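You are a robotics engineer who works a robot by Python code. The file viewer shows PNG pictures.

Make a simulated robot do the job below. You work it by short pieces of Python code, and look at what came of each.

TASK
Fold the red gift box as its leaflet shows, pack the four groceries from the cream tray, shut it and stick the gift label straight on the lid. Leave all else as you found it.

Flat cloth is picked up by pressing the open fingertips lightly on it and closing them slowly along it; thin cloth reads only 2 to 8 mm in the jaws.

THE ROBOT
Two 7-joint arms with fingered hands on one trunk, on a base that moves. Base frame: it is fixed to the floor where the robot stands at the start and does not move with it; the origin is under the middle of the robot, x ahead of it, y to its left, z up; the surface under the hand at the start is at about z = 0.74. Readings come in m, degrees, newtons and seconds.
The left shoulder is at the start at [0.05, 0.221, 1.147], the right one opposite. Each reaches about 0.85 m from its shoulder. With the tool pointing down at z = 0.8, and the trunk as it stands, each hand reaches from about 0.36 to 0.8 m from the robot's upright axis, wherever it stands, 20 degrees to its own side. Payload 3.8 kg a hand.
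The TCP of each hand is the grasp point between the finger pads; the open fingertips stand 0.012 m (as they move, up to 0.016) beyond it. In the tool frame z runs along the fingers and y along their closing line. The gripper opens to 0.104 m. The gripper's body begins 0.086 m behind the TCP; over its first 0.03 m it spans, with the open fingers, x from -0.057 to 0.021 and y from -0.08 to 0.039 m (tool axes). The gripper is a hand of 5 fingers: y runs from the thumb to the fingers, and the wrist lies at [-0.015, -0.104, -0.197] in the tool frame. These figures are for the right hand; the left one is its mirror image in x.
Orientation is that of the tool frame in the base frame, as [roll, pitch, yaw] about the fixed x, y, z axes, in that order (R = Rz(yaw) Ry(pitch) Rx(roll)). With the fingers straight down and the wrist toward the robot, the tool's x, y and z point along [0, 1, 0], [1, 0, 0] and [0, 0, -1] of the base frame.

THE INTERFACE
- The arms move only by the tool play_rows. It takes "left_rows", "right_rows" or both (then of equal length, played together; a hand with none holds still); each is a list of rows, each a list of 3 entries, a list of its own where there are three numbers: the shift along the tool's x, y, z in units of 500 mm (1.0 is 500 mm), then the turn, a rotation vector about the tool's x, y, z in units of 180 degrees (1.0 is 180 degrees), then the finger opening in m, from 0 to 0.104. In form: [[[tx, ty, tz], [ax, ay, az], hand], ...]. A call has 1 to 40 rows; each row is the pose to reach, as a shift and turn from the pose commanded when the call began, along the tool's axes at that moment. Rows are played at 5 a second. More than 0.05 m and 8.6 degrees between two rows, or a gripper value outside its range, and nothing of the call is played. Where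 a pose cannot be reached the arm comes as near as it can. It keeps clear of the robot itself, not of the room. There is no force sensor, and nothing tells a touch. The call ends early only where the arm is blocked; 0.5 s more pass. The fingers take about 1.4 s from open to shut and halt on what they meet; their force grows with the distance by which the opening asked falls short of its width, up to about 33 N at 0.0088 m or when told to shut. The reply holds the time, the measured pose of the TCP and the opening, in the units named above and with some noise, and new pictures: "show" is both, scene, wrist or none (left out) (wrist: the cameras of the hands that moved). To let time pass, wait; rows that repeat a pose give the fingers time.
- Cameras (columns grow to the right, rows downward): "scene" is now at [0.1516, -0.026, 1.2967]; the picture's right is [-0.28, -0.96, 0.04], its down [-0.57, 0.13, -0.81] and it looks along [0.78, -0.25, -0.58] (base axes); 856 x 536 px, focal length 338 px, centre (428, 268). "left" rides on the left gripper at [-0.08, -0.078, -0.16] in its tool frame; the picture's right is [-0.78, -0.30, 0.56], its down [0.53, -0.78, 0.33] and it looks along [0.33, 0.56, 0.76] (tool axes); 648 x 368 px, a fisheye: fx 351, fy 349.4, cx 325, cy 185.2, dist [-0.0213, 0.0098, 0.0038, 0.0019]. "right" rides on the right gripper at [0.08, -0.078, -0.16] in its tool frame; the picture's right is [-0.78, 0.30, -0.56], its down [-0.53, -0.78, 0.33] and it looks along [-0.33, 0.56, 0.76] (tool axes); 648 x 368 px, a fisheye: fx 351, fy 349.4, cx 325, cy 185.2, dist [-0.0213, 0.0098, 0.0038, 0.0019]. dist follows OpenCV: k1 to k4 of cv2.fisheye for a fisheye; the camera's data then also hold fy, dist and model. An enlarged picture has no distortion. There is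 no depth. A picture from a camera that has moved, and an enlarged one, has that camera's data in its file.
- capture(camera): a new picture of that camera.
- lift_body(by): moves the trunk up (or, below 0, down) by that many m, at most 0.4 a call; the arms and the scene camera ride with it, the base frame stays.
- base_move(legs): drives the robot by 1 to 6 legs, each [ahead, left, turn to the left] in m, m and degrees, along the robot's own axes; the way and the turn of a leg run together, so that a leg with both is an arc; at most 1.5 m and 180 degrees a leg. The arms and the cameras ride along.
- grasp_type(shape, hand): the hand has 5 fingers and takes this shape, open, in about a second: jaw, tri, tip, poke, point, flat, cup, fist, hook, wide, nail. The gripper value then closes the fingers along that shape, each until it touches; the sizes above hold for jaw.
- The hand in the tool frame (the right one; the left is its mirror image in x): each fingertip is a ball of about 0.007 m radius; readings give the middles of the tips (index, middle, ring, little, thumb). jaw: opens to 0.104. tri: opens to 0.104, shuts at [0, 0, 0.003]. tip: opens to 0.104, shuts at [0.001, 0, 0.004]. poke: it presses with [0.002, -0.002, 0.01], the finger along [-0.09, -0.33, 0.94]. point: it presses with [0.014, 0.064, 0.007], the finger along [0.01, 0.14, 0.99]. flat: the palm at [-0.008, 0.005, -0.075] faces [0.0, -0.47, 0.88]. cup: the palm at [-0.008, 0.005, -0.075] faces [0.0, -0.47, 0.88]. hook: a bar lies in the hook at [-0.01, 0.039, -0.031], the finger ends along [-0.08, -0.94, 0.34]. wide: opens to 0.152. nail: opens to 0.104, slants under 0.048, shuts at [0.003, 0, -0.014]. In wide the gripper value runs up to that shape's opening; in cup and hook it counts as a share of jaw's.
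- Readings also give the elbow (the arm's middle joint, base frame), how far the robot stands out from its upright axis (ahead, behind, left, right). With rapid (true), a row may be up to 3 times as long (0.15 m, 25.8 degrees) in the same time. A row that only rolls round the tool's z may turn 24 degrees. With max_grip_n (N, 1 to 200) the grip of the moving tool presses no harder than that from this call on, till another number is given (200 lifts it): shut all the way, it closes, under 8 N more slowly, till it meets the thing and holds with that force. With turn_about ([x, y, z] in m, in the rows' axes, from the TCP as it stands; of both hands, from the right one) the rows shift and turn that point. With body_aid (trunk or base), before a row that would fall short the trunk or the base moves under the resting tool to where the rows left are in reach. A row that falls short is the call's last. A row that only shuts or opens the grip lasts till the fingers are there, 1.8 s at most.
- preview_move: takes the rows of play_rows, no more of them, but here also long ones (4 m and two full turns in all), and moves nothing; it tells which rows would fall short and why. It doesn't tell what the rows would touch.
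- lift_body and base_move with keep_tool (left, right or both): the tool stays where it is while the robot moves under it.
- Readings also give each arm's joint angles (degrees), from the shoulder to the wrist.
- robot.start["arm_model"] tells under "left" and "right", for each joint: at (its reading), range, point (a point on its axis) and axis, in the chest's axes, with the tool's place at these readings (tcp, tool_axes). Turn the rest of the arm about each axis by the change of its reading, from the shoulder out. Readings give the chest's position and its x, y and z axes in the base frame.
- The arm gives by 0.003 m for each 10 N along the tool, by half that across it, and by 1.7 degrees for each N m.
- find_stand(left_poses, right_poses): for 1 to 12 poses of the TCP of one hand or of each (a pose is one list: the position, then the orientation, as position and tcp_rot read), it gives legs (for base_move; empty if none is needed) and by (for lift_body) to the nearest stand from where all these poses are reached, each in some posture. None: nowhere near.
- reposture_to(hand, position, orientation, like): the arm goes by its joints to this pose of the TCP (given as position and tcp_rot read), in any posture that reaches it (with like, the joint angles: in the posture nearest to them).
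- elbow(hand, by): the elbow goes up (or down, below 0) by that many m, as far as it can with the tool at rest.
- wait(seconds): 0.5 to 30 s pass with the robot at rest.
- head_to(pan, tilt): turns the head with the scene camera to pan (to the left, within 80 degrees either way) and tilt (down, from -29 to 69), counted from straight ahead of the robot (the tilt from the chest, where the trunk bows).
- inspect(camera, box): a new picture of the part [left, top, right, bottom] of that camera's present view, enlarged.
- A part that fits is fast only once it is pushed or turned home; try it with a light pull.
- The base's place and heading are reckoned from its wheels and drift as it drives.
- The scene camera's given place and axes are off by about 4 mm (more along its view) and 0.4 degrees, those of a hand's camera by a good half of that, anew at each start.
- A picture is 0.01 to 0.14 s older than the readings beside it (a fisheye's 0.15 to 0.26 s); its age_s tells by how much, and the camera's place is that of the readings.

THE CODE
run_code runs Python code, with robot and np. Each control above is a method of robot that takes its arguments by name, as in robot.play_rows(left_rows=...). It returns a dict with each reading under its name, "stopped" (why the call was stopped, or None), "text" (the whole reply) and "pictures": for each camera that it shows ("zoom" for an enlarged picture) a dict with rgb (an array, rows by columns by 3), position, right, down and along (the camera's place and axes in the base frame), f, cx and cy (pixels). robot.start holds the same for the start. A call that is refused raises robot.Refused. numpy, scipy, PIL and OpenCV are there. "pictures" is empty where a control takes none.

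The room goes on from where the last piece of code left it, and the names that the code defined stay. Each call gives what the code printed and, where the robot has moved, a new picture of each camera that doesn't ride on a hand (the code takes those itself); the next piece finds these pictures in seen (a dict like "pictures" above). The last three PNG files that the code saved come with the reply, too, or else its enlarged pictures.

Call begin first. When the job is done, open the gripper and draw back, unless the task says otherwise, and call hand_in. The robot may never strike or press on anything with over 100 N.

Request:
begin()

```text
The code runs in /workdir/runs/start0.
clock: 0.0
left_position: [0.4912, 0.1683, 0.9041]
left_tcp_rot: [179.9, 0.0, 90.1]
left_grip_width: 0.1034
left_shape: jaw
left_fingertips: [[-0.0057, 0.0583, 0.0033], [0.0114, 0.0588, 0.0034], [0.0281, 0.0602, -0.0007], [0.0423, 0.0567, -0.0185], [-0.0002, -0.0592, 0.0019]]
left_joint angles: [26.4, 18.7, -15.1, 125.1, 12.3, -101.3, 23.2]
left_elbow: [0.1654, 0.3077, 0.8917]
right_position: [0.5032, -0.1582, 0.9509]
right_tcp_rot: [179.9, 0.0, 90.0]
right_grip_width: 0.1035
right_shape: jaw
right_fingertips: [[0.006, 0.0582, 0.0032], [-0.0109, 0.0587, 0.0043], [-0.0279, 0.0591, -0.0006], [-0.044, 0.0573, -0.0196], [-0.0003, -0.0595, 0.0014]]
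right_joint angles: [34.9, 12.9, -14.5, 122.4, 10.3, -108.9, 20.2]
right_elbow: [0.2062, -0.2767, 0.9055]
trunk travel left (down, up): [-0.225, 0.231]
robot x, y, heading: [0.0021, 0.0012, 0.0]
stands out: [0.58, 0.324, 0.372, 0.339]
chest position: [0.0112, -0.0007, 1.1512]
chest axes: [[0.99, 0.0, -0.1411], [0.0, 1.0, 0.0], [0.1411, 0.0, 0.99]]
head pan, tilt: [-16.3, 27.7]
at 0 s; pictures: scene
```

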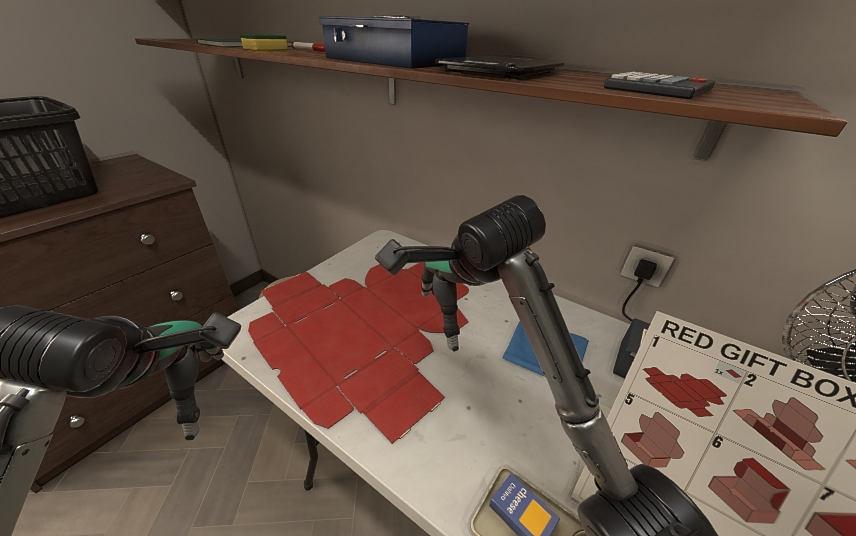

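```python
from PIL import Image
import json
print({k:v for k,v in robot.start.items() if k not in('pictures','text')})
def save(p,name):
    Image.fromarray(p['rgb']).save(name)
r=robot.head_to(pan=-55,tilt=35)
save(r['pictures']['scene'],'a.png')
print(r['text'])
print({k:v for k,v in r['pictures']['scene'].items() if k!='rgb'})
```

```text
{'stopped': None, 'clock': 0.0, 'left_position': [0.4912, 0.1683, 0.9041], 'left_tcp_rot': [179.9, 0.0, 90.1], 'left_grip_width': 0.1034, 'left_shape': 'jaw', 'left_fingertips': [[-0.0057, 0.0583, 0.0033], [0.0114, 0.0588, 0.0034], [0.0281, 0.0602, -0.0007], [0.0423, 0.0567, -0.0185], [-0.0002, -0.0592, 0.0019]], 'left_joint angles': [26.4, 18.7, -15.1, 125.1, 12.3, -101.3, 23.2], 'left_elbow': [0.1654, 0.3077, 0.8917], 'right_position': [0.5032, -0.1582, 0.9509], 'right_tcp_rot': [179.9, 0.0, 90.0], 'right_grip_width': 0.1035, 'right_shape': 'jaw', 'right_fingertips': [[0.006, 0.0582, 0.0032], [-0.0109, 0.0587, 0.0043], [-0.0279, 0.0591, -0.0006], [-0.044, 0.0573, -0.0196], [-0.0003, -0.0595, 0.0014]], 'right_joint angles': [34.9, 12.9, -14.5, 122.4, 10.3, -108.9, 20.2], 'right_elbow': [0.2062, -0.2767, 0.9055], 'trunk travel left (down, up)': [-0.225, 0.231], 'robot x, y, heading': [0.0021, 0.0012, 0.0], 'stands out': [0.58, 0.324, 0.372, 0.339], 'chest position': [0.0112, -0.0007, 1.1512], 'chest axes': [[0.99, 0.0, -0.1411], [0.0, 1.0, 0.0], [0.1411, 0.0, 0.99]], 'head pan, tilt': [-16.3, 27.7], 'arm_model': {'left': {'at': [26.36, 18.71, -15.13, 125.05, 12.34, -101.33, 23.22], 'range': [[-66.0, 170.0], [-23.0, 147.0], [-147.0, 147.0], [2.0, 144.0], [-164.0, 164.0], [-115.0, 115.0], [-172.0, 172.0]], 'point': [[0.0397, 0.1521, 0.0002], [0.0397, 0.2211, 0.0002], [0.0766, 0.2492, -0.0741], [0.1893, 0.3075, -0.2371], [0.2669, 0.2705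, -0.1701], [0.3777, 0.1842, 0.0032], [0.4167, 0.1842, -0.0356]], 'axis': [[0.0, -1.0, 0.0], [0.8959, 0.0, 0.4442], [-0.4208, -0.3208, 0.8485], [-0.0963, -0.9143, -0.3934], [-0.4968, 0.3866, -0.777], [-0.2783, -0.919, -0.2793], [-0.7084, 0.0, 0.7058]], 'slides': [False, False, False, False, False, False, False], 'tcp': [0.5089, 0.1692, -0.1773], 'tool_axes': [[0.0, 1.0, 0.0], [0.99, 0.0, 0.141], [0.141, 0.0, -0.99]]}, 'right': {'at': [34.88, 12.94, -14.5, 122.45, 10.29, -108.85, 20.16], 'range': [[-66.0, 170.0], [-23.0, 147.0], [-147.0, 147.0], [2.0, 144.0], [-164.0, 164.0], [-115.0, 115.0], [-172.0, 172.0]], 'point': [[0.0397, -0.1521, 0.0002], [0.0397, -0.2211, 0.0002], [0.0885, -0.2407, -0.0698], [0.2269, -0.2793, -0.2182], [0.2957, -0.2468, -0.1401], [0.3845, -0.1741, 0.0511], [0.4235, -0.1741, 0.0123]], 'axis': [[0.0, -1.0, 0.0], [-0.8202, 0.0, -0.572], [0.5575, -0.224, -0.7994], [0.0813, -0.9436, 0.3211], [0.3981, 0.326, 0.8574], [0.2431, -0.9388, 0.2441], [0.7084, 0.0, -0.7058]], 'slides': [False, False, False, False, False, False, False], 'tcp': [0.5158, -0.1591, -0.1294], 'tool_axes': [[0.0001, 1.0, 0.0001], [0.99, -0.0001, 0.141], [0.141, 0.0001, -0.99]]}}}
clock: 1.4
left_position: [0.4912, 0.1683, 0.9041]
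left_tcp_rot: [179.9, 0.0, 90.1]
left_grip_width: 0.1034
left_shape: jaw
left_fingertips: [[-0.0057, 0.0583, 0.0033], [0.0114, 0.0588, 0.0034], [0.0281, 0.0602, -0.0007], [0.0423, 0.0567, -0.0185], [-0.0002, -0.0592, 0.0019]]
left_joint angles: [26.4, 18.7, -15.1, 125.1, 12.3, -101.3, 23.2]
left_elbow: [0.1654, 0.3077, 0.8917]
right_position: [0.5032, -0.1582, 0.9509]
right_tcp_rot: [179.9, 0.0, 90.0]
right_grip_width: 0.1035
right_shape: jaw
right_fingertips: [[0.006, 0.0582, 0.0032], [-0.0109, 0.0587, 0.0043], [-0.0279, 0.0591, -0.0006], [-0.044, 0.0573, -0.0196], [-0.0003, -0.0595, 0.0014]]
right_joint angles: [34.9, 12.9, -14.5, 122.4, 10.3, -108.9, 20.2]
right_elbow: [0.2062, -0.2767, 0.9055]
trunk travel left (down, up): [-0.225, 0.231]
robot x, y, heading: [0.0021, 0.0012, 0.0]
stands out: [0.58, 0.324, 0.372, 0.339]
chest position: [0.0112, -0.0007, 1.1512]
chest axes: [[0.99, 0.0, -0.141], [0.0, 1.0, 0.0], [0.141, 0.0, 0.99]]
head pan, tilt: [-55.1, 34.9]
{'position': array([ 0.1126, -0.0731,  1.2906]), 'right': array([-0.8118, -0.5724,  0.1157]), 'down': array([-0.4399,  0.4691, -0.7658]), 'along': array([ 0.3841, -0.6725, -0.6326]), 'f': 337.7, 'cx': 428.0, 'cy': 268.0, 'age_s': 0.016}
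at 1 s; pictures: scene, a.png
```

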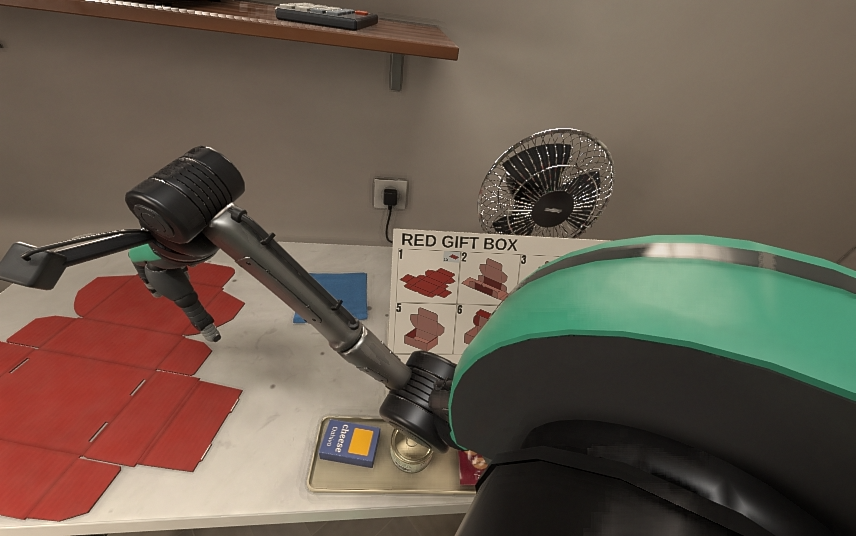

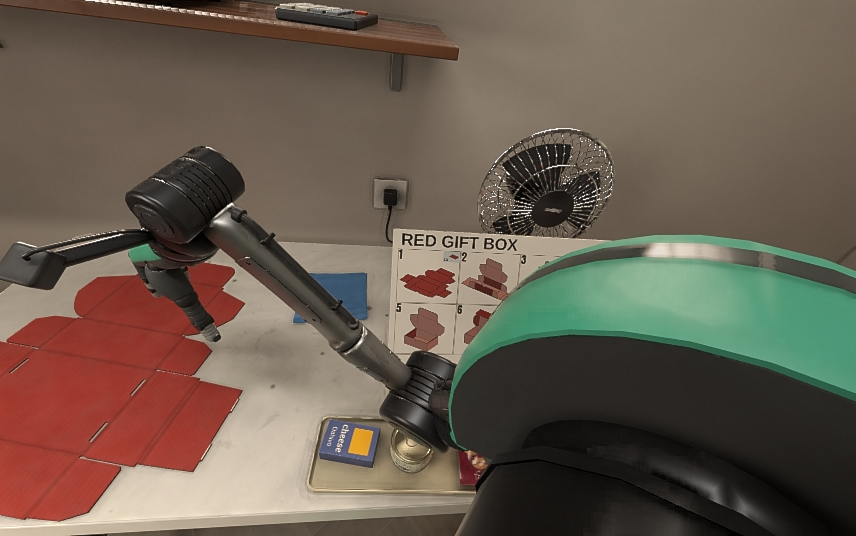

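```python
import cv2
from scipy.spatial.transform import Rotation as Rot
np.set_printoptions(precision=4,suppress=True,linewidth=160)
def ray(p,u,v):
    if p.get('dist') is not None and p.get('model','fisheye')=='fisheye':
        K=np.array([[p['f'],0,p['cx']],[0,p.get('fy',p['f']),p['cy']],[0,0,1.]])
        x,y=cv2.fisheye.undistortPoints(np.array([[[u,v]]],float),K,np.array(p['dist'],float))[0,0]
    else:
        x=(u-p['cx'])/p['f'];y=(v-p['cy'])/p.get('fy',p['f'])
    d=np.array(p['along'])+x*np.array(p['right'])+y*np.array(p['down'])
    return d/np.linalg.norm(d)
def hit(p,u,v,z=0.74):
    d=ray(p,u,v);o=np.array(p['position']);return o+d*(z-o[2])/d[2]
def proj(p,P):
    P=np.atleast_2d(np.array(P,float))-np.array(p['position'])
    c=np.stack([P@np.array(p['right']),P@np.array(p['down']),P@np.array(p['along'])],1)
    if p.get('dist') is not None:
        r=np.hypot(c[:,0],c[:,1])+1e-12;th=np.arctan2(r,c[:,2]);k=p['dist']
        td=th*(1+k[0]*th**2+k[1]*th**4+k[2]*th**6+k[3]*th**8)
        return np.stack([p['cx']+p['f']*td*c[:,0]/r,p['cy']+p.get('fy',p['f'])*td*c[:,1]/r],1)
    return np.stack([p['cx']+p['f']*c[:,0]/c[:,2],p['cy']+p.get('fy',p['f'])*c[:,1]/c[:,2]],1)
p0=robot.start['pictures']['scene'];p1=r['pictures']['scene']
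for uv in [(222,355),(430,532),(385,231),(250,325),(328,428),(392,443),(444,399),(305,272),(263,292),(467,290),(501,467)]:
    print(uv,hit(p0,*uv))
for uv in [(100,527),(460,503),(300,243),(308,490),(323,417),(390,354),(242,390),(192,471)]:
    print(uv,hit(p1,*uv))
r=robot.head_to(pan=0,tilt=65)
save(r['pictures']['scene'],'a.png')
r=robot.head_to(pan=70,tilt=40)
save(r['pictures']['scene'],'b.png')
r=robot.head_to(pan=-80,tilt=60)
```

```text
(222, 355) [0.6991 0.2273 0.74  ]
(430, 532) [ 0.3036 -0.0959  0.74  ]
(385, 231) [ 1.1332 -0.1846  0.74  ]
(250, 325) [0.7757 0.1844 0.74  ]
(328, 428) [0.488  0.0293 0.74  ]
(392, 443) [ 0.4353 -0.0698  0.74  ]
(444, 399) [ 0.4901 -0.1779  0.74  ]
(305, 272) [0.9546 0.0682 0.74  ]
(263, 292) [0.8906 0.1683 0.74  ]
(467, 290) [ 0.7784 -0.3375  0.74  ]
(501, 467) [ 0.3542 -0.2271  0.74  ]
(100, 527) [0.4578 0.0274 0.74  ]
(460, 503) [ 0.1131 -0.264   0.74  ]
(300, 243) [ 0.7561 -0.5087  0.74  ]
(308, 490) [ 0.2919 -0.1483  0.74  ]
(323, 417) [ 0.3546 -0.2304  0.74  ]
(390, 354) [ 0.3506 -0.3931  0.74  ]
(242, 390) [ 0.493  -0.1794  0.74  ]
(192, 471) [ 0.4348 -0.0686  0.74  ]
at 8 s; pictures: scene, a.png, b.png
```

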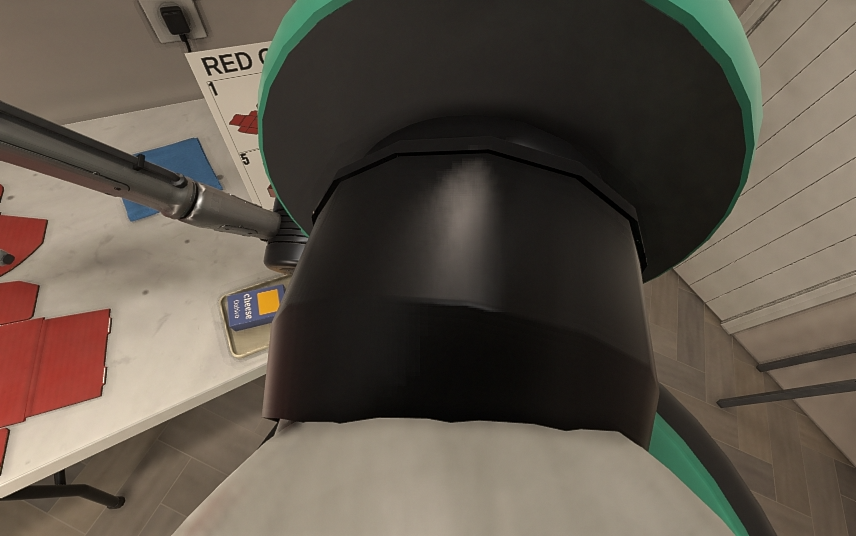

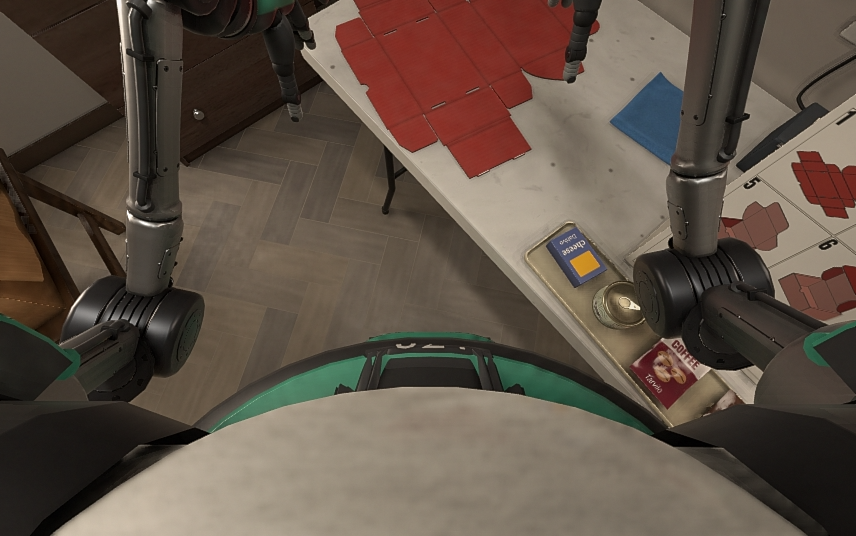

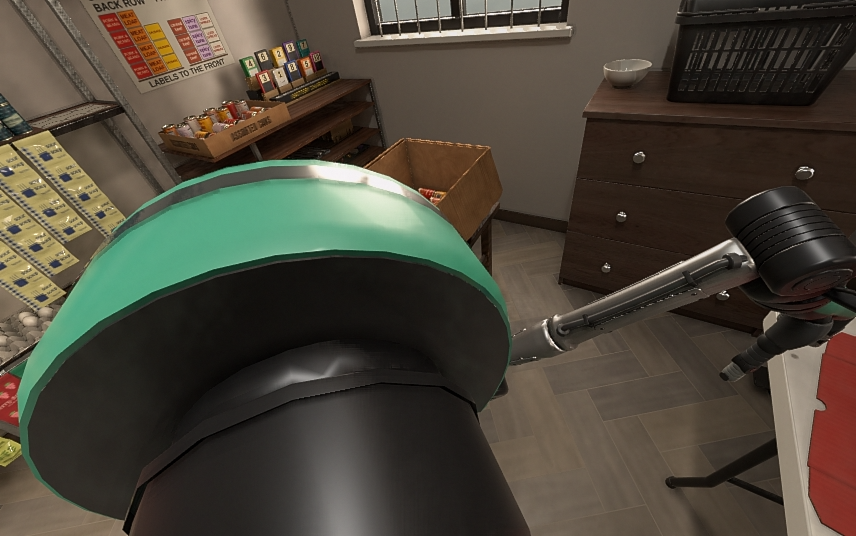

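```python
import time
def st(r):
    print('t',r['clock'],'stop',r['stopped'])
    for h in('left','right'):
        print(h,r[h+'_position'],r[h+'_tcp_rot'],r[h+'_grip_width'],r[h+'_shape'],'elb',r[h+'_elbow'],'j',r[h+'_joint angles'])
    print('base',r['robot x, y, heading'],'trunk',r['trunk travel left (down, up)'],'chest',r['chest position'])
r=robot.lift_body(by=0.2);st(r)
r=robot.head_to(pan=-50,tilt=40)
```

```text
t 10.7 stop None
left [0.4892, 0.1695, 1.1029] [-180.0, 0.0, 90.1] 0.1034 jaw elb [0.1465, 0.2995, 1.1061] j [22.8, 16.7, -15.7, 115.9, 11.7, -97.1, 21.2]
right [0.5038, -0.1582, 1.1498] [-180.0, 0.0, 90.0] 0.1035 jaw elb [0.1817, -0.2726, 1.1218] j [30.6, 11.8, -14.8, 113.3, 9.9, -103.7, 18.6]
base [0.0021, 0.0012, 0.0] trunk [-0.425, 0.031] chest [-0.0284, -0.0006, 1.3552]
at 12 s; pictures: scene
```

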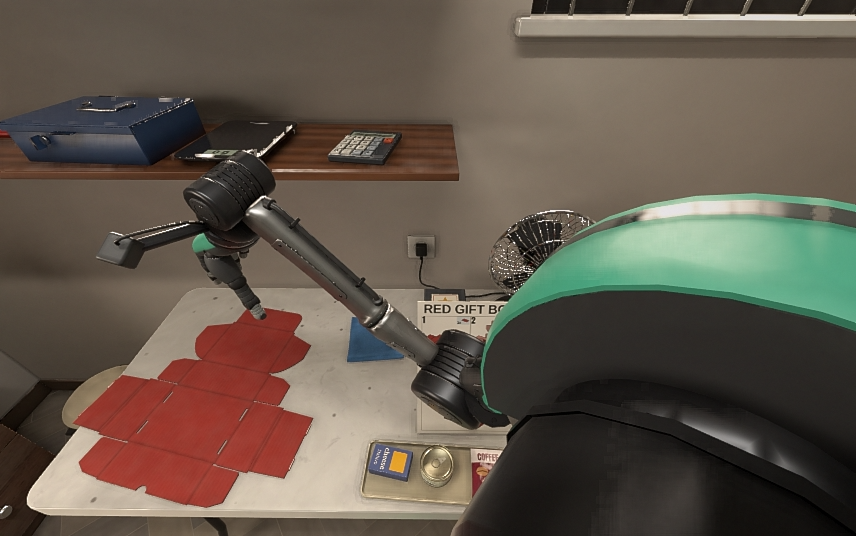

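```python
def tri(obs):
    A=np.zeros((3,3));b=np.zeros(3)
    for p,u,v in obs:
        d=ray(p,u,v);M=np.eye(3)-np.outer(d,d);A+=M;b+=M@np.array(p['position'])
    X=np.linalg.solve(A,b)
    return X,[np.round(proj(p,X)[0]-[u,v],1) for p,u,v in obs]
p2=seen['scene']
n=np.array([0.643,-0.766,0]);l=np.array([0.766,0.643,0])
for o in ([(p1,458,55),(p2,458,180)],[(p1,393,229),(p2,417,301)],[(p1,242,390),(p2,312,418)]):
    X,e=tri(o);print(X,e,X@n,X@l)
```

```text
[ 0.3784 -0.5328  1.2278] [array([0., 0.]), array([-0.,  0.])] 0.6514634852813322 -0.05274104105555718
[ 0.3864 -0.4249  0.9974] [array([-0.1, -0. ]), array([0.1, 0. ])] 0.5739513033233755 0.022797442196786758
[ 0.4928 -0.1785  0.7408] [array([-0.5,  0.2]), array([ 0.4, -0.1])] 0.4536083452651701 0.26274108240620003
at 12 s; pictures: none, as the robot has not moved
```

```python
r=robot.base_move(legs=[[0,0,-50]]);st(r)
r=robot.head_to(pan=-15,tilt=48)
```

```text
t 14.6 stop None
left [0.4424, -0.2689, 1.1043] [-179.9, -0.2, 39.7] 0.1034 jaw elb [0.3232, 0.0784, 1.109] j [23.0, 16.7, -15.7, 115.9, 11.7, -97.3, 21.2]
right [0.1997, -0.4895, 1.1507] [-180.0, -0.1, 39.7] 0.1035 jaw elb [-0.095, -0.3138, 1.1212] j [30.7, 11.7, -14.7, 113.4, 9.9, -103.8, 18.6]
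base [-0.0025, 0.0007, -50.3] trunk [-0.425, 0.032] chest [-0.0192, 0.0218, 1.3544]
at 16 s; pictures: scene
```

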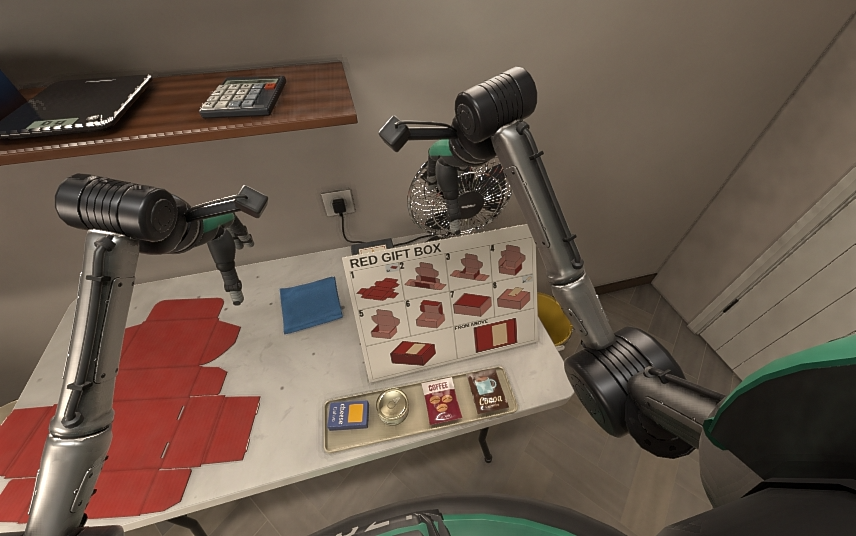

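```python
pL=seen['scene']
r=robot.inspect(camera='scene',box=[335,215,555,390]);save(r['pictures']['zoom'],'a.png');print(r['pictures']['zoom']['rgb'].shape)
r=robot.inspect(camera='scene',box=[345,255,455,345]);save(r['pictures']['zoom'],'b.png')
r=robot.inspect(camera='scene',box=[435,235,545,325]);save(r['pictures']['zoom'],'c.png')
```

```text
(536, 856, 3)
at 16 s; pictures: a.png, b.png, c.png
```

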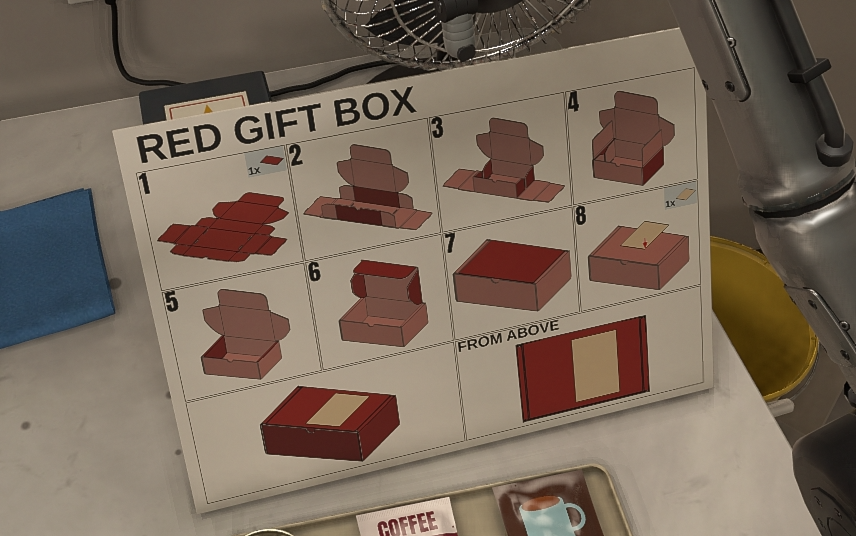

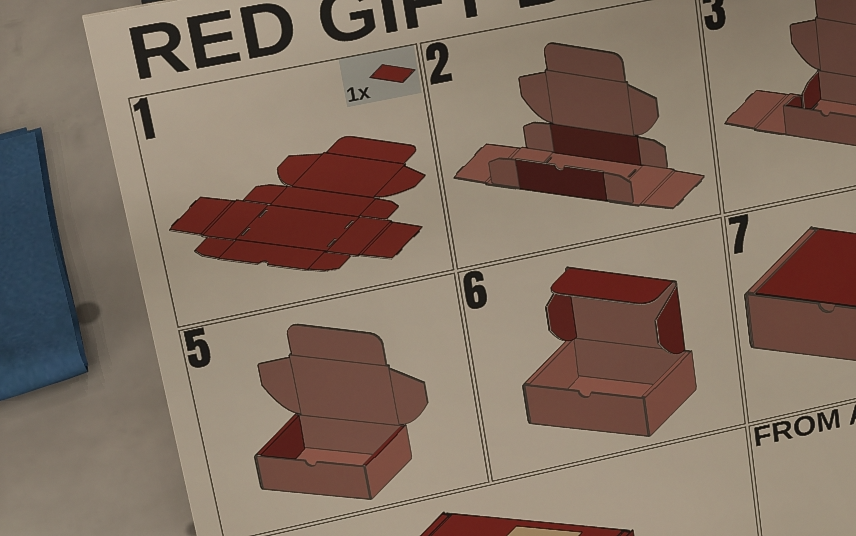

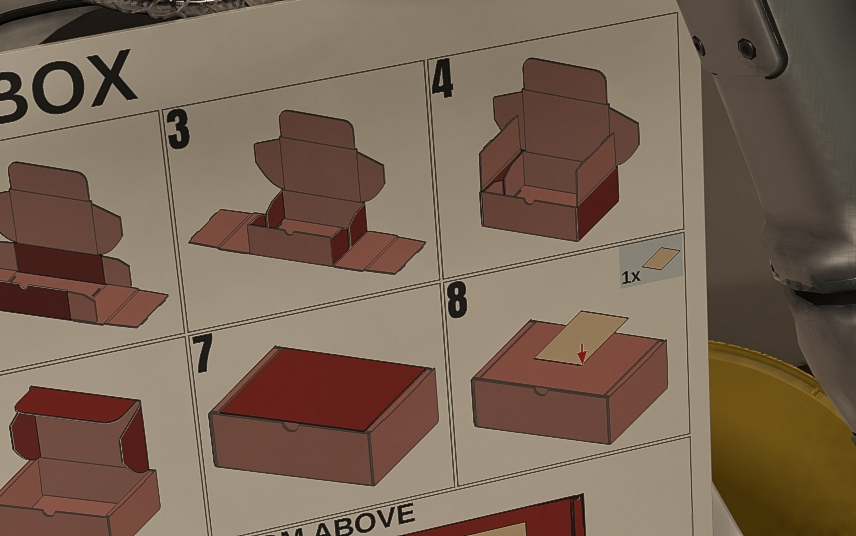

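```python
r=robot.inspect(camera='scene',box=[320,205,430,275]);save(r['pictures']['zoom'],'a.png')
r=robot.inspect(camera='scene',box=[315,345,525,470]);save(r['pictures']['zoom'],'b.png')
r=robot.inspect(camera='scene',box=[380,300,540,385]);save(r['pictures']['zoom'],'c.png')
```

```text
at 16 s; pictures: a.png, b.png, c.png
```

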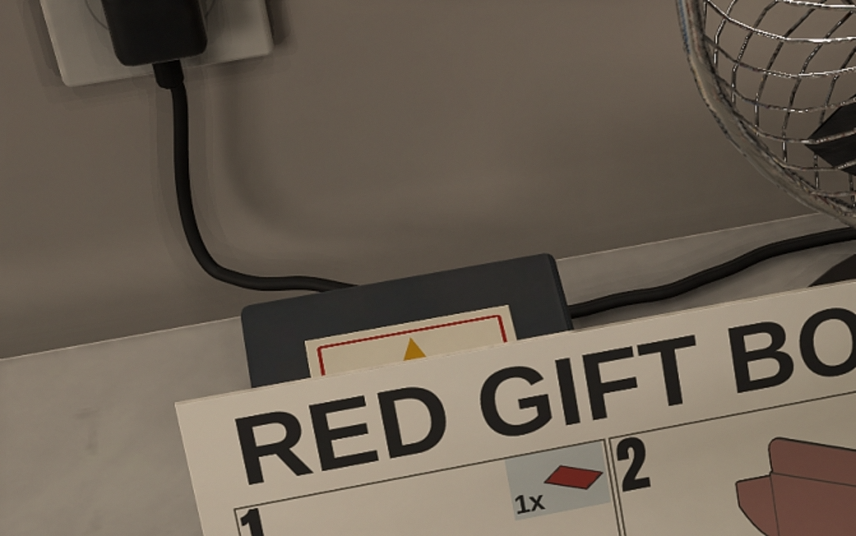

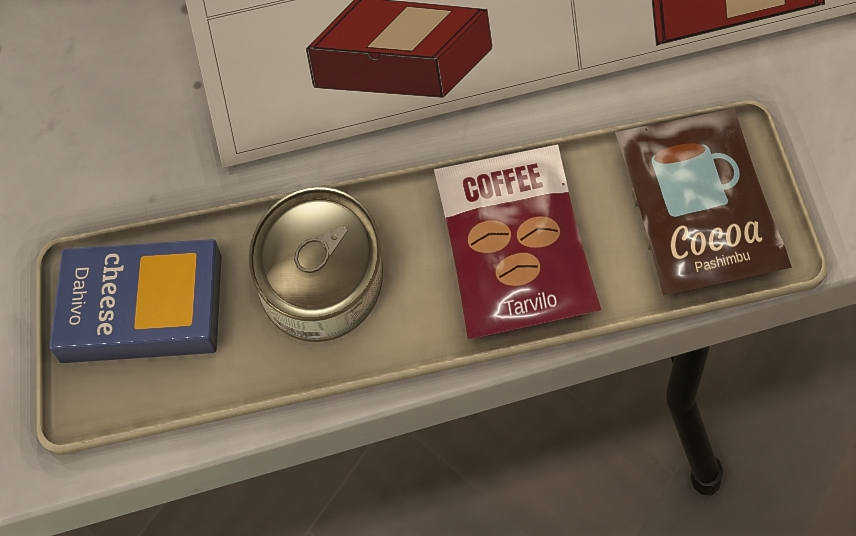

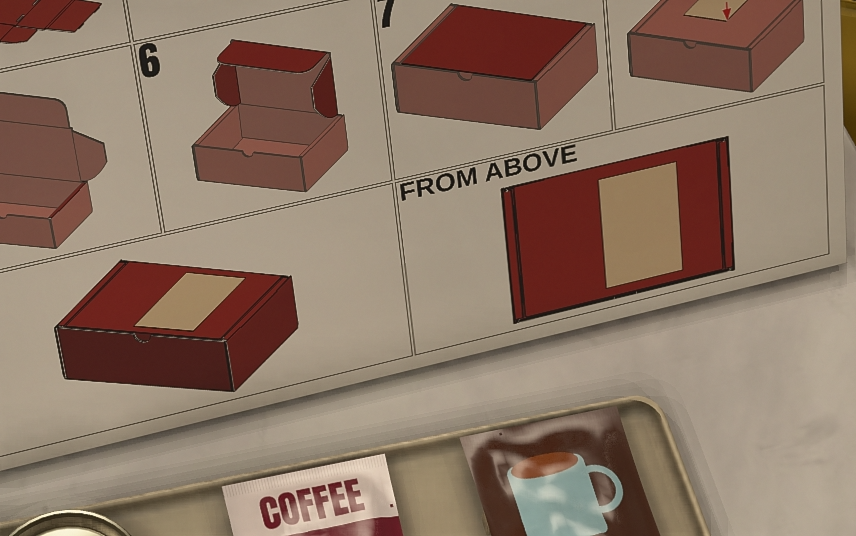

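```python
r=robot.capture(camera='left');save(r['pictures']['left'],'a.png');print({k:v for k,v in r['pictures']['left'].items() if k!='rgb'})
r=robot.capture(camera='right');save(r['pictures']['right'],'b.png')
print(r['text'])
```

```text
{'position': array([ 0.3315, -0.2597,  1.2641]), 'right': array([-0.7856, -0.2702, -0.5565]), 'down': array([-0.0879,  0.9392, -0.332 ]), 'along': array([ 0.6125, -0.2119, -0.7616]), 'f': 351.0, 'cx': 325.0, 'cy': 185.2, 'fy': 349.4, 'dist': array([-0.0213,  0.0098,  0.0038,  0.0019]), 'model': 'fisheye', 'age_s': 0.191}
taken
at 16 s; pictures: a.png, b.png
```

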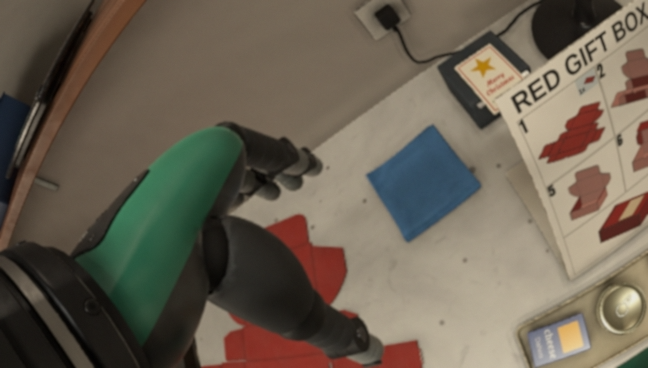

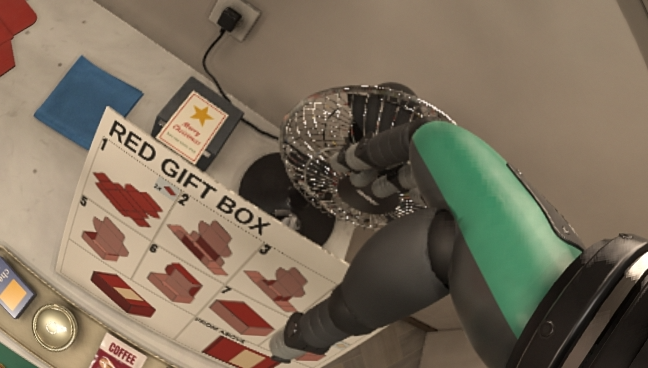

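```python
r=robot.inspect(camera='right',box=[125,65,265,185]);zR=r['pictures']['zoom'];save(zR,'a.png')
r=robot.inspect(camera='left',box=[425,25,555,135]);zL=r['pictures']['zoom'];save(zL,'b.png')
print({k:v for k,v in zL.items() if k!='rgb'})
```

```text
{'position': array([ 0.3315, -0.2597,  1.2641]), 'right': array([-0.7856, -0.2702, -0.5565]), 'down': array([-0.0879,  0.9392, -0.332 ]), 'along': array([ 0.6125, -0.2119, -0.7616]), 'f': 1159.4, 'cx': -343.1, 'cy': 756.9, 'age_s': 0.191}
at 16 s; pictures: a.png, b.png
```

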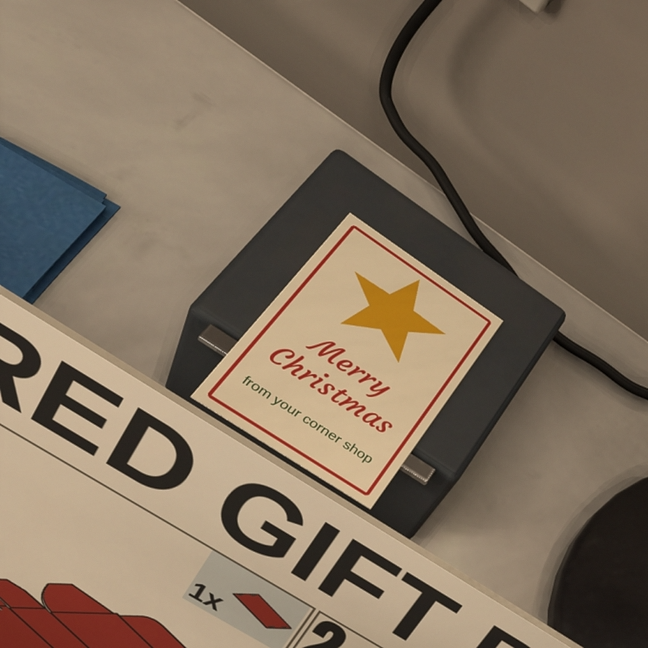

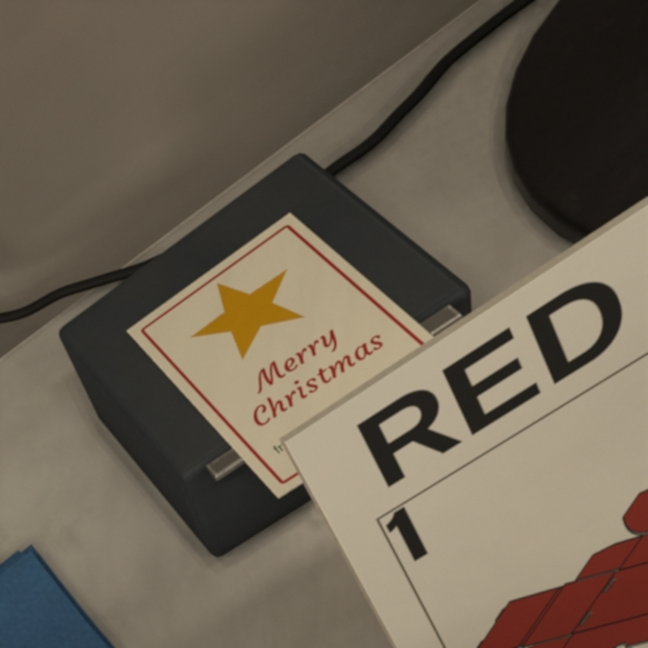

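```python
TH=np.radians(-50.0)
RT=Rot.from_euler('z',TH).as_matrix()   # table frame -> base
def toT(P): return np.array(P)@RT
def toB(P): return np.array(P)@RT.T
for nm,o in dict(lTL=[(zR,350,213),(zL,127,330)],lTR=[(zR,503,320),(zL,290,212)],lBL=[(zR,191,396),(zL,279,498)],dTL=[(zR,336,149),(zL,60,331)],dTR=[(zR,566,315),(zL,303,153)],barL=[(zR,198,337),(zL,216,474)]).items():
    X,e=tri(o);print(nm,toT(X),e)
print(toT(hit(zR,369,509,0.82)))
for nm,uv in dict(leafBL=(369,382),leafBR=(537,342),trayFL=(326,452),trayFR=(516,410),trayBL=(324,403),trayBR=(505,368),tabFR=(575,400),cloth1=(280,288),cloth2=(335,277),cloth3=(343,318),cloth4=(284,334),tback=(240,264),tfront=(200,510)).items():
    print(nm,toT(hit(pL,*uv)))
```

```text
lTL [ 0.7879 -0.0055  0.8163] [array([-1.8,  4.5]), array([-3.6, -3.1])]
lTR [ 0.787  -0.0815  0.8169] [array([-1.6,  3.6]), array([-3.4, -2.8])]
lBL [ 0.6715 -0.0044  0.8193] [array([-2.6,  5.4]), array([-4.5, -4.1])]
dTL [0.813  0.0152 0.8148] [array([-2.1,  5.3]), array([-4.1, -3.6])]
dTR [ 0.8137 -0.1034  0.8122] [array([-1.6,  3.6]), array([-3.4, -2.9])]
barL [0.6946 0.0069 0.8211] [array([-1.6,  3.4]), array([-2.9, -2.5])]
[ 0.6718 -0.0794  0.82  ]
leafBL [0.4219 0.0245 0.74  ]
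leafBR [ 0.4147 -0.3931  0.74  ]
trayFL [0.3011 0.1287 0.74  ]
trayFR [ 0.2771 -0.2721  0.74  ]
trayBL [0.4006 0.1264 0.74  ]
trayBR [ 0.3722 -0.2885  0.74  ]
tabFR [ 0.2628 -0.4066  0.74  ]
cloth1 [0.7591 0.2255 0.74  ]
cloth2 [0.7598 0.0726 0.74  ]
cloth3 [0.6117 0.0643 0.74  ]
cloth4 [0.6024 0.2128 0.74  ]
tback [0.8858 0.343  0.74  ]
tfront [0.2645 0.3548 0.74  ]
at 16 s; pictures: none, as the robot has not moved
```

```python
print('drawers',toT(hit(p0,37,490,0)),toT(hit(p0,235,355,0)),'leg',toT(hit(p0,308,487,0)))
r=robot.head_to(pan=45,tilt=55);pa=r['pictures']['scene'];save(pa,'a.png')
r=robot.head_to(pan=78,tilt=25);pb=r['pictures']['scene']
```

```text
drawers [-0.1725  1.4017  0.    ] [0.5201 1.407  0.    ] leg [0.3383 0.6805 0.    ]
at 19 s; pictures: scene, a.png
```

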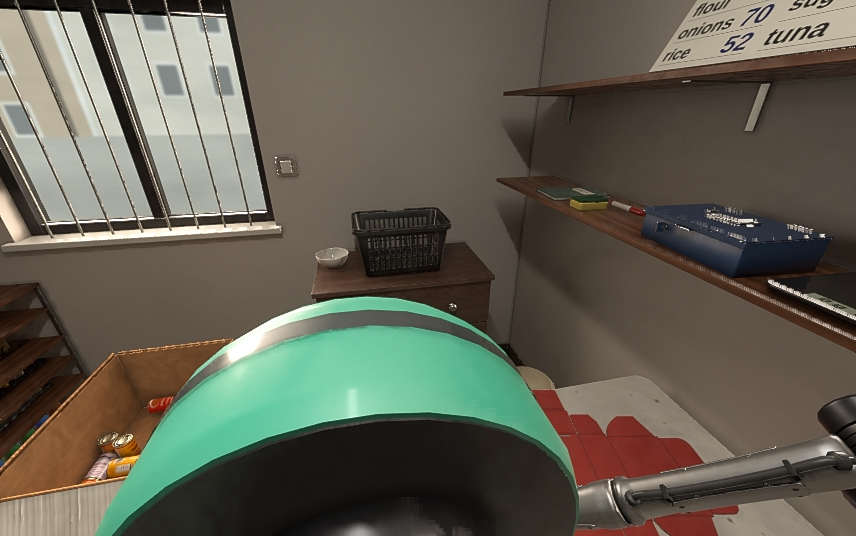

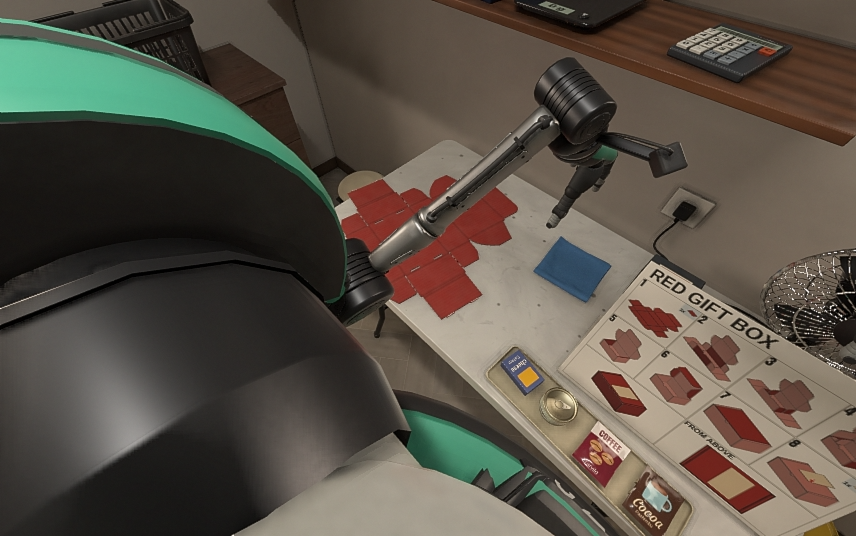

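```python
r=robot.head_to(pan=0,tilt=55)
r=robot.base_move(legs=[[0,0.49,0]]);st(r)
```

```text
t 24.9 stop None
left [0.8326, 0.0559, 1.1042] [-179.8, -0.1, 39.5] 0.1034 jaw elb [0.7141, 0.4012, 1.1088] j [23.0, 16.7, -15.7, 115.9, 11.8, -97.3, 21.2]
right [0.5881, -0.1633, 1.1521] [-179.9, 0.0, 39.7] 0.1035 jaw elb [0.2948, 0.0102, 1.1244] j [30.8, 11.7, -14.8, 113.4, 9.9, -103.9, 18.6]
base [0.3891, 0.3222, -50.8] trunk [-0.425, 0.032] chest [0.3705, 0.348, 1.3555]
at 25 s; pictures: scene
```

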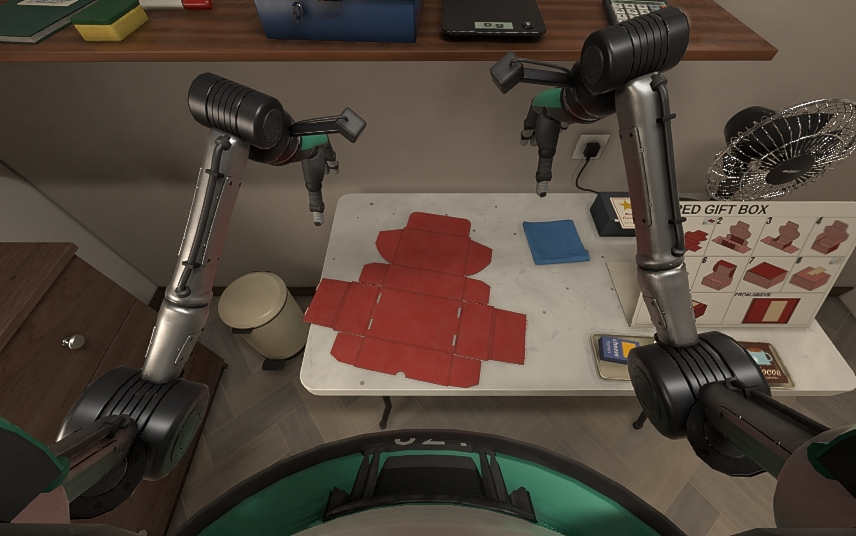

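```python
pS=seen['scene']
r=robot.inspect(camera='scene',box=[270,200,570,395]);z0=r['pictures']['zoom'];save(z0,'a.png')
r=robot.inspect(camera='scene',box=[420,265,560,395]);z1=r['pictures']['zoom'];save(z1,'b.png')
r=robot.inspect(camera='scene',box=[290,255,430,385]);z2=r['pictures']['zoom'];save(z2,'c.png')
r=robot.inspect(camera='scene',box=[360,200,510,300]);z3=r['pictures']['zoom']
```

```text
at 25 s; pictures: a.png, b.png, c.png
```

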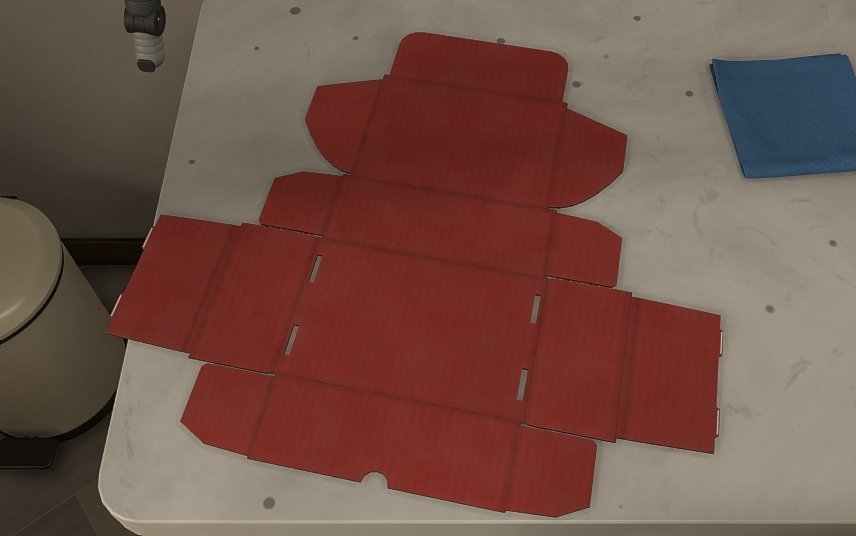

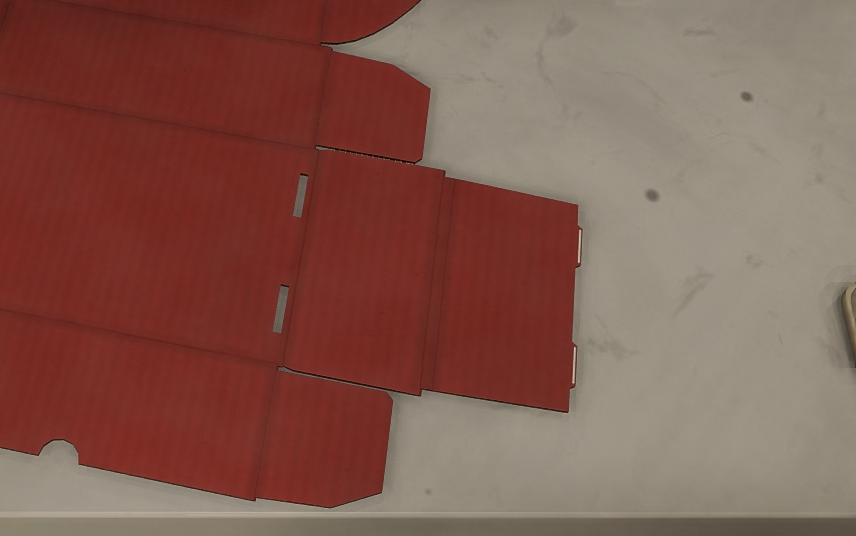

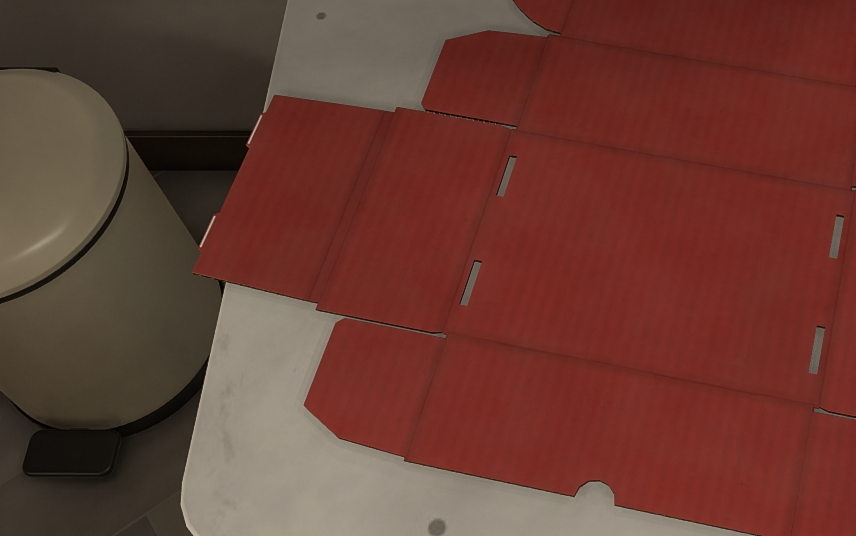

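```python
def ortho(p,o,ex,ey,xr,yr,res=0.0006,grid=0.05,gain=1.5):
    # image: up = +ex, left = +ey ; o,ex,ey in base frame
    xs=np.arange(xr[1],xr[0],-res);ys=np.arange(yr[1],yr[0],-res)
    X,Y=np.meshgrid(xs,ys,indexing='ij')
    P=np.array(o)+X[...,None]*np.array(ex)+Y[...,None]*np.array(ey)
    uv=proj(p,P.reshape(-1,3)).reshape(X.shape+(2,)).astype(np.float32)
    im=cv2.remap(p['rgb'],uv[...,0]-0.5,uv[...,1]-0.5,cv2.INTER_CUBIC)
    im=np.clip(im.astype(float)*gain,0,255).astype(np.uint8)
    if grid:
        ov=im.copy()
        for x in np.arange(np.ceil(xr[0]/grid)*grid,xr[1],grid):
            i=int(round((xr[1]-x)/res));cv2.line(ov,(0,i),(im.shape[1],i),(0,255,255),1);cv2.putText(im,'%.3f'%x,(2,i-2),0,0.4,(0,0,255),1);cv2.putText(ov,'%.3f'%x,(2,i-2),0,0.4,(0,0,255),1)
        for y in np.arange(np.ceil(yr[0]/grid)*grid,yr[1],grid):
            j=int(round((yr[1]-y)/res));cv2.line(ov,(j,0),(j,im.shape[0]),(0,255,255),1);cv2.putText(im,'%.3f'%y,(j+2,12),0,0.4,(0,0,255),1);cv2.putText(ov,'%.3f'%y,(j+2,12),0,0.4,(0,0,255),1)
        im=cv2.addWeighted(im,0.7,ov,0.3,0)
    return im
def sv(im,name): Image.fromarray(im).save(name)
ZT=0.742
s=[hit(z0,*uv,ZT) for uv in [(316,268),(291,340),(535,309),(522,384)]]
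print(toT(s))
c=np.mean(s,0);ey=(s[0]+s[1]-s[2]-s[3]);ey/=np.linalg.norm(ey);ex=np.cross(ey,[0,0,1.])
print(toT(c),np.degrees(np.arctan2(ex[1],ex[0])))
sv(ortho(z0,c,ex,ey,(-0.18,0.38),(-0.3,0.3),res=0.0005),'a.png')
```

```text
[[0.499  0.6258 0.742 ]
 [0.4274 0.642  0.742 ]
 [0.4561 0.429  0.742 ]
 [0.3857 0.4441 0.742 ]]
[0.442  0.5352 0.742 ] -62.09690252533244
at 25 s; pictures: a.png
```

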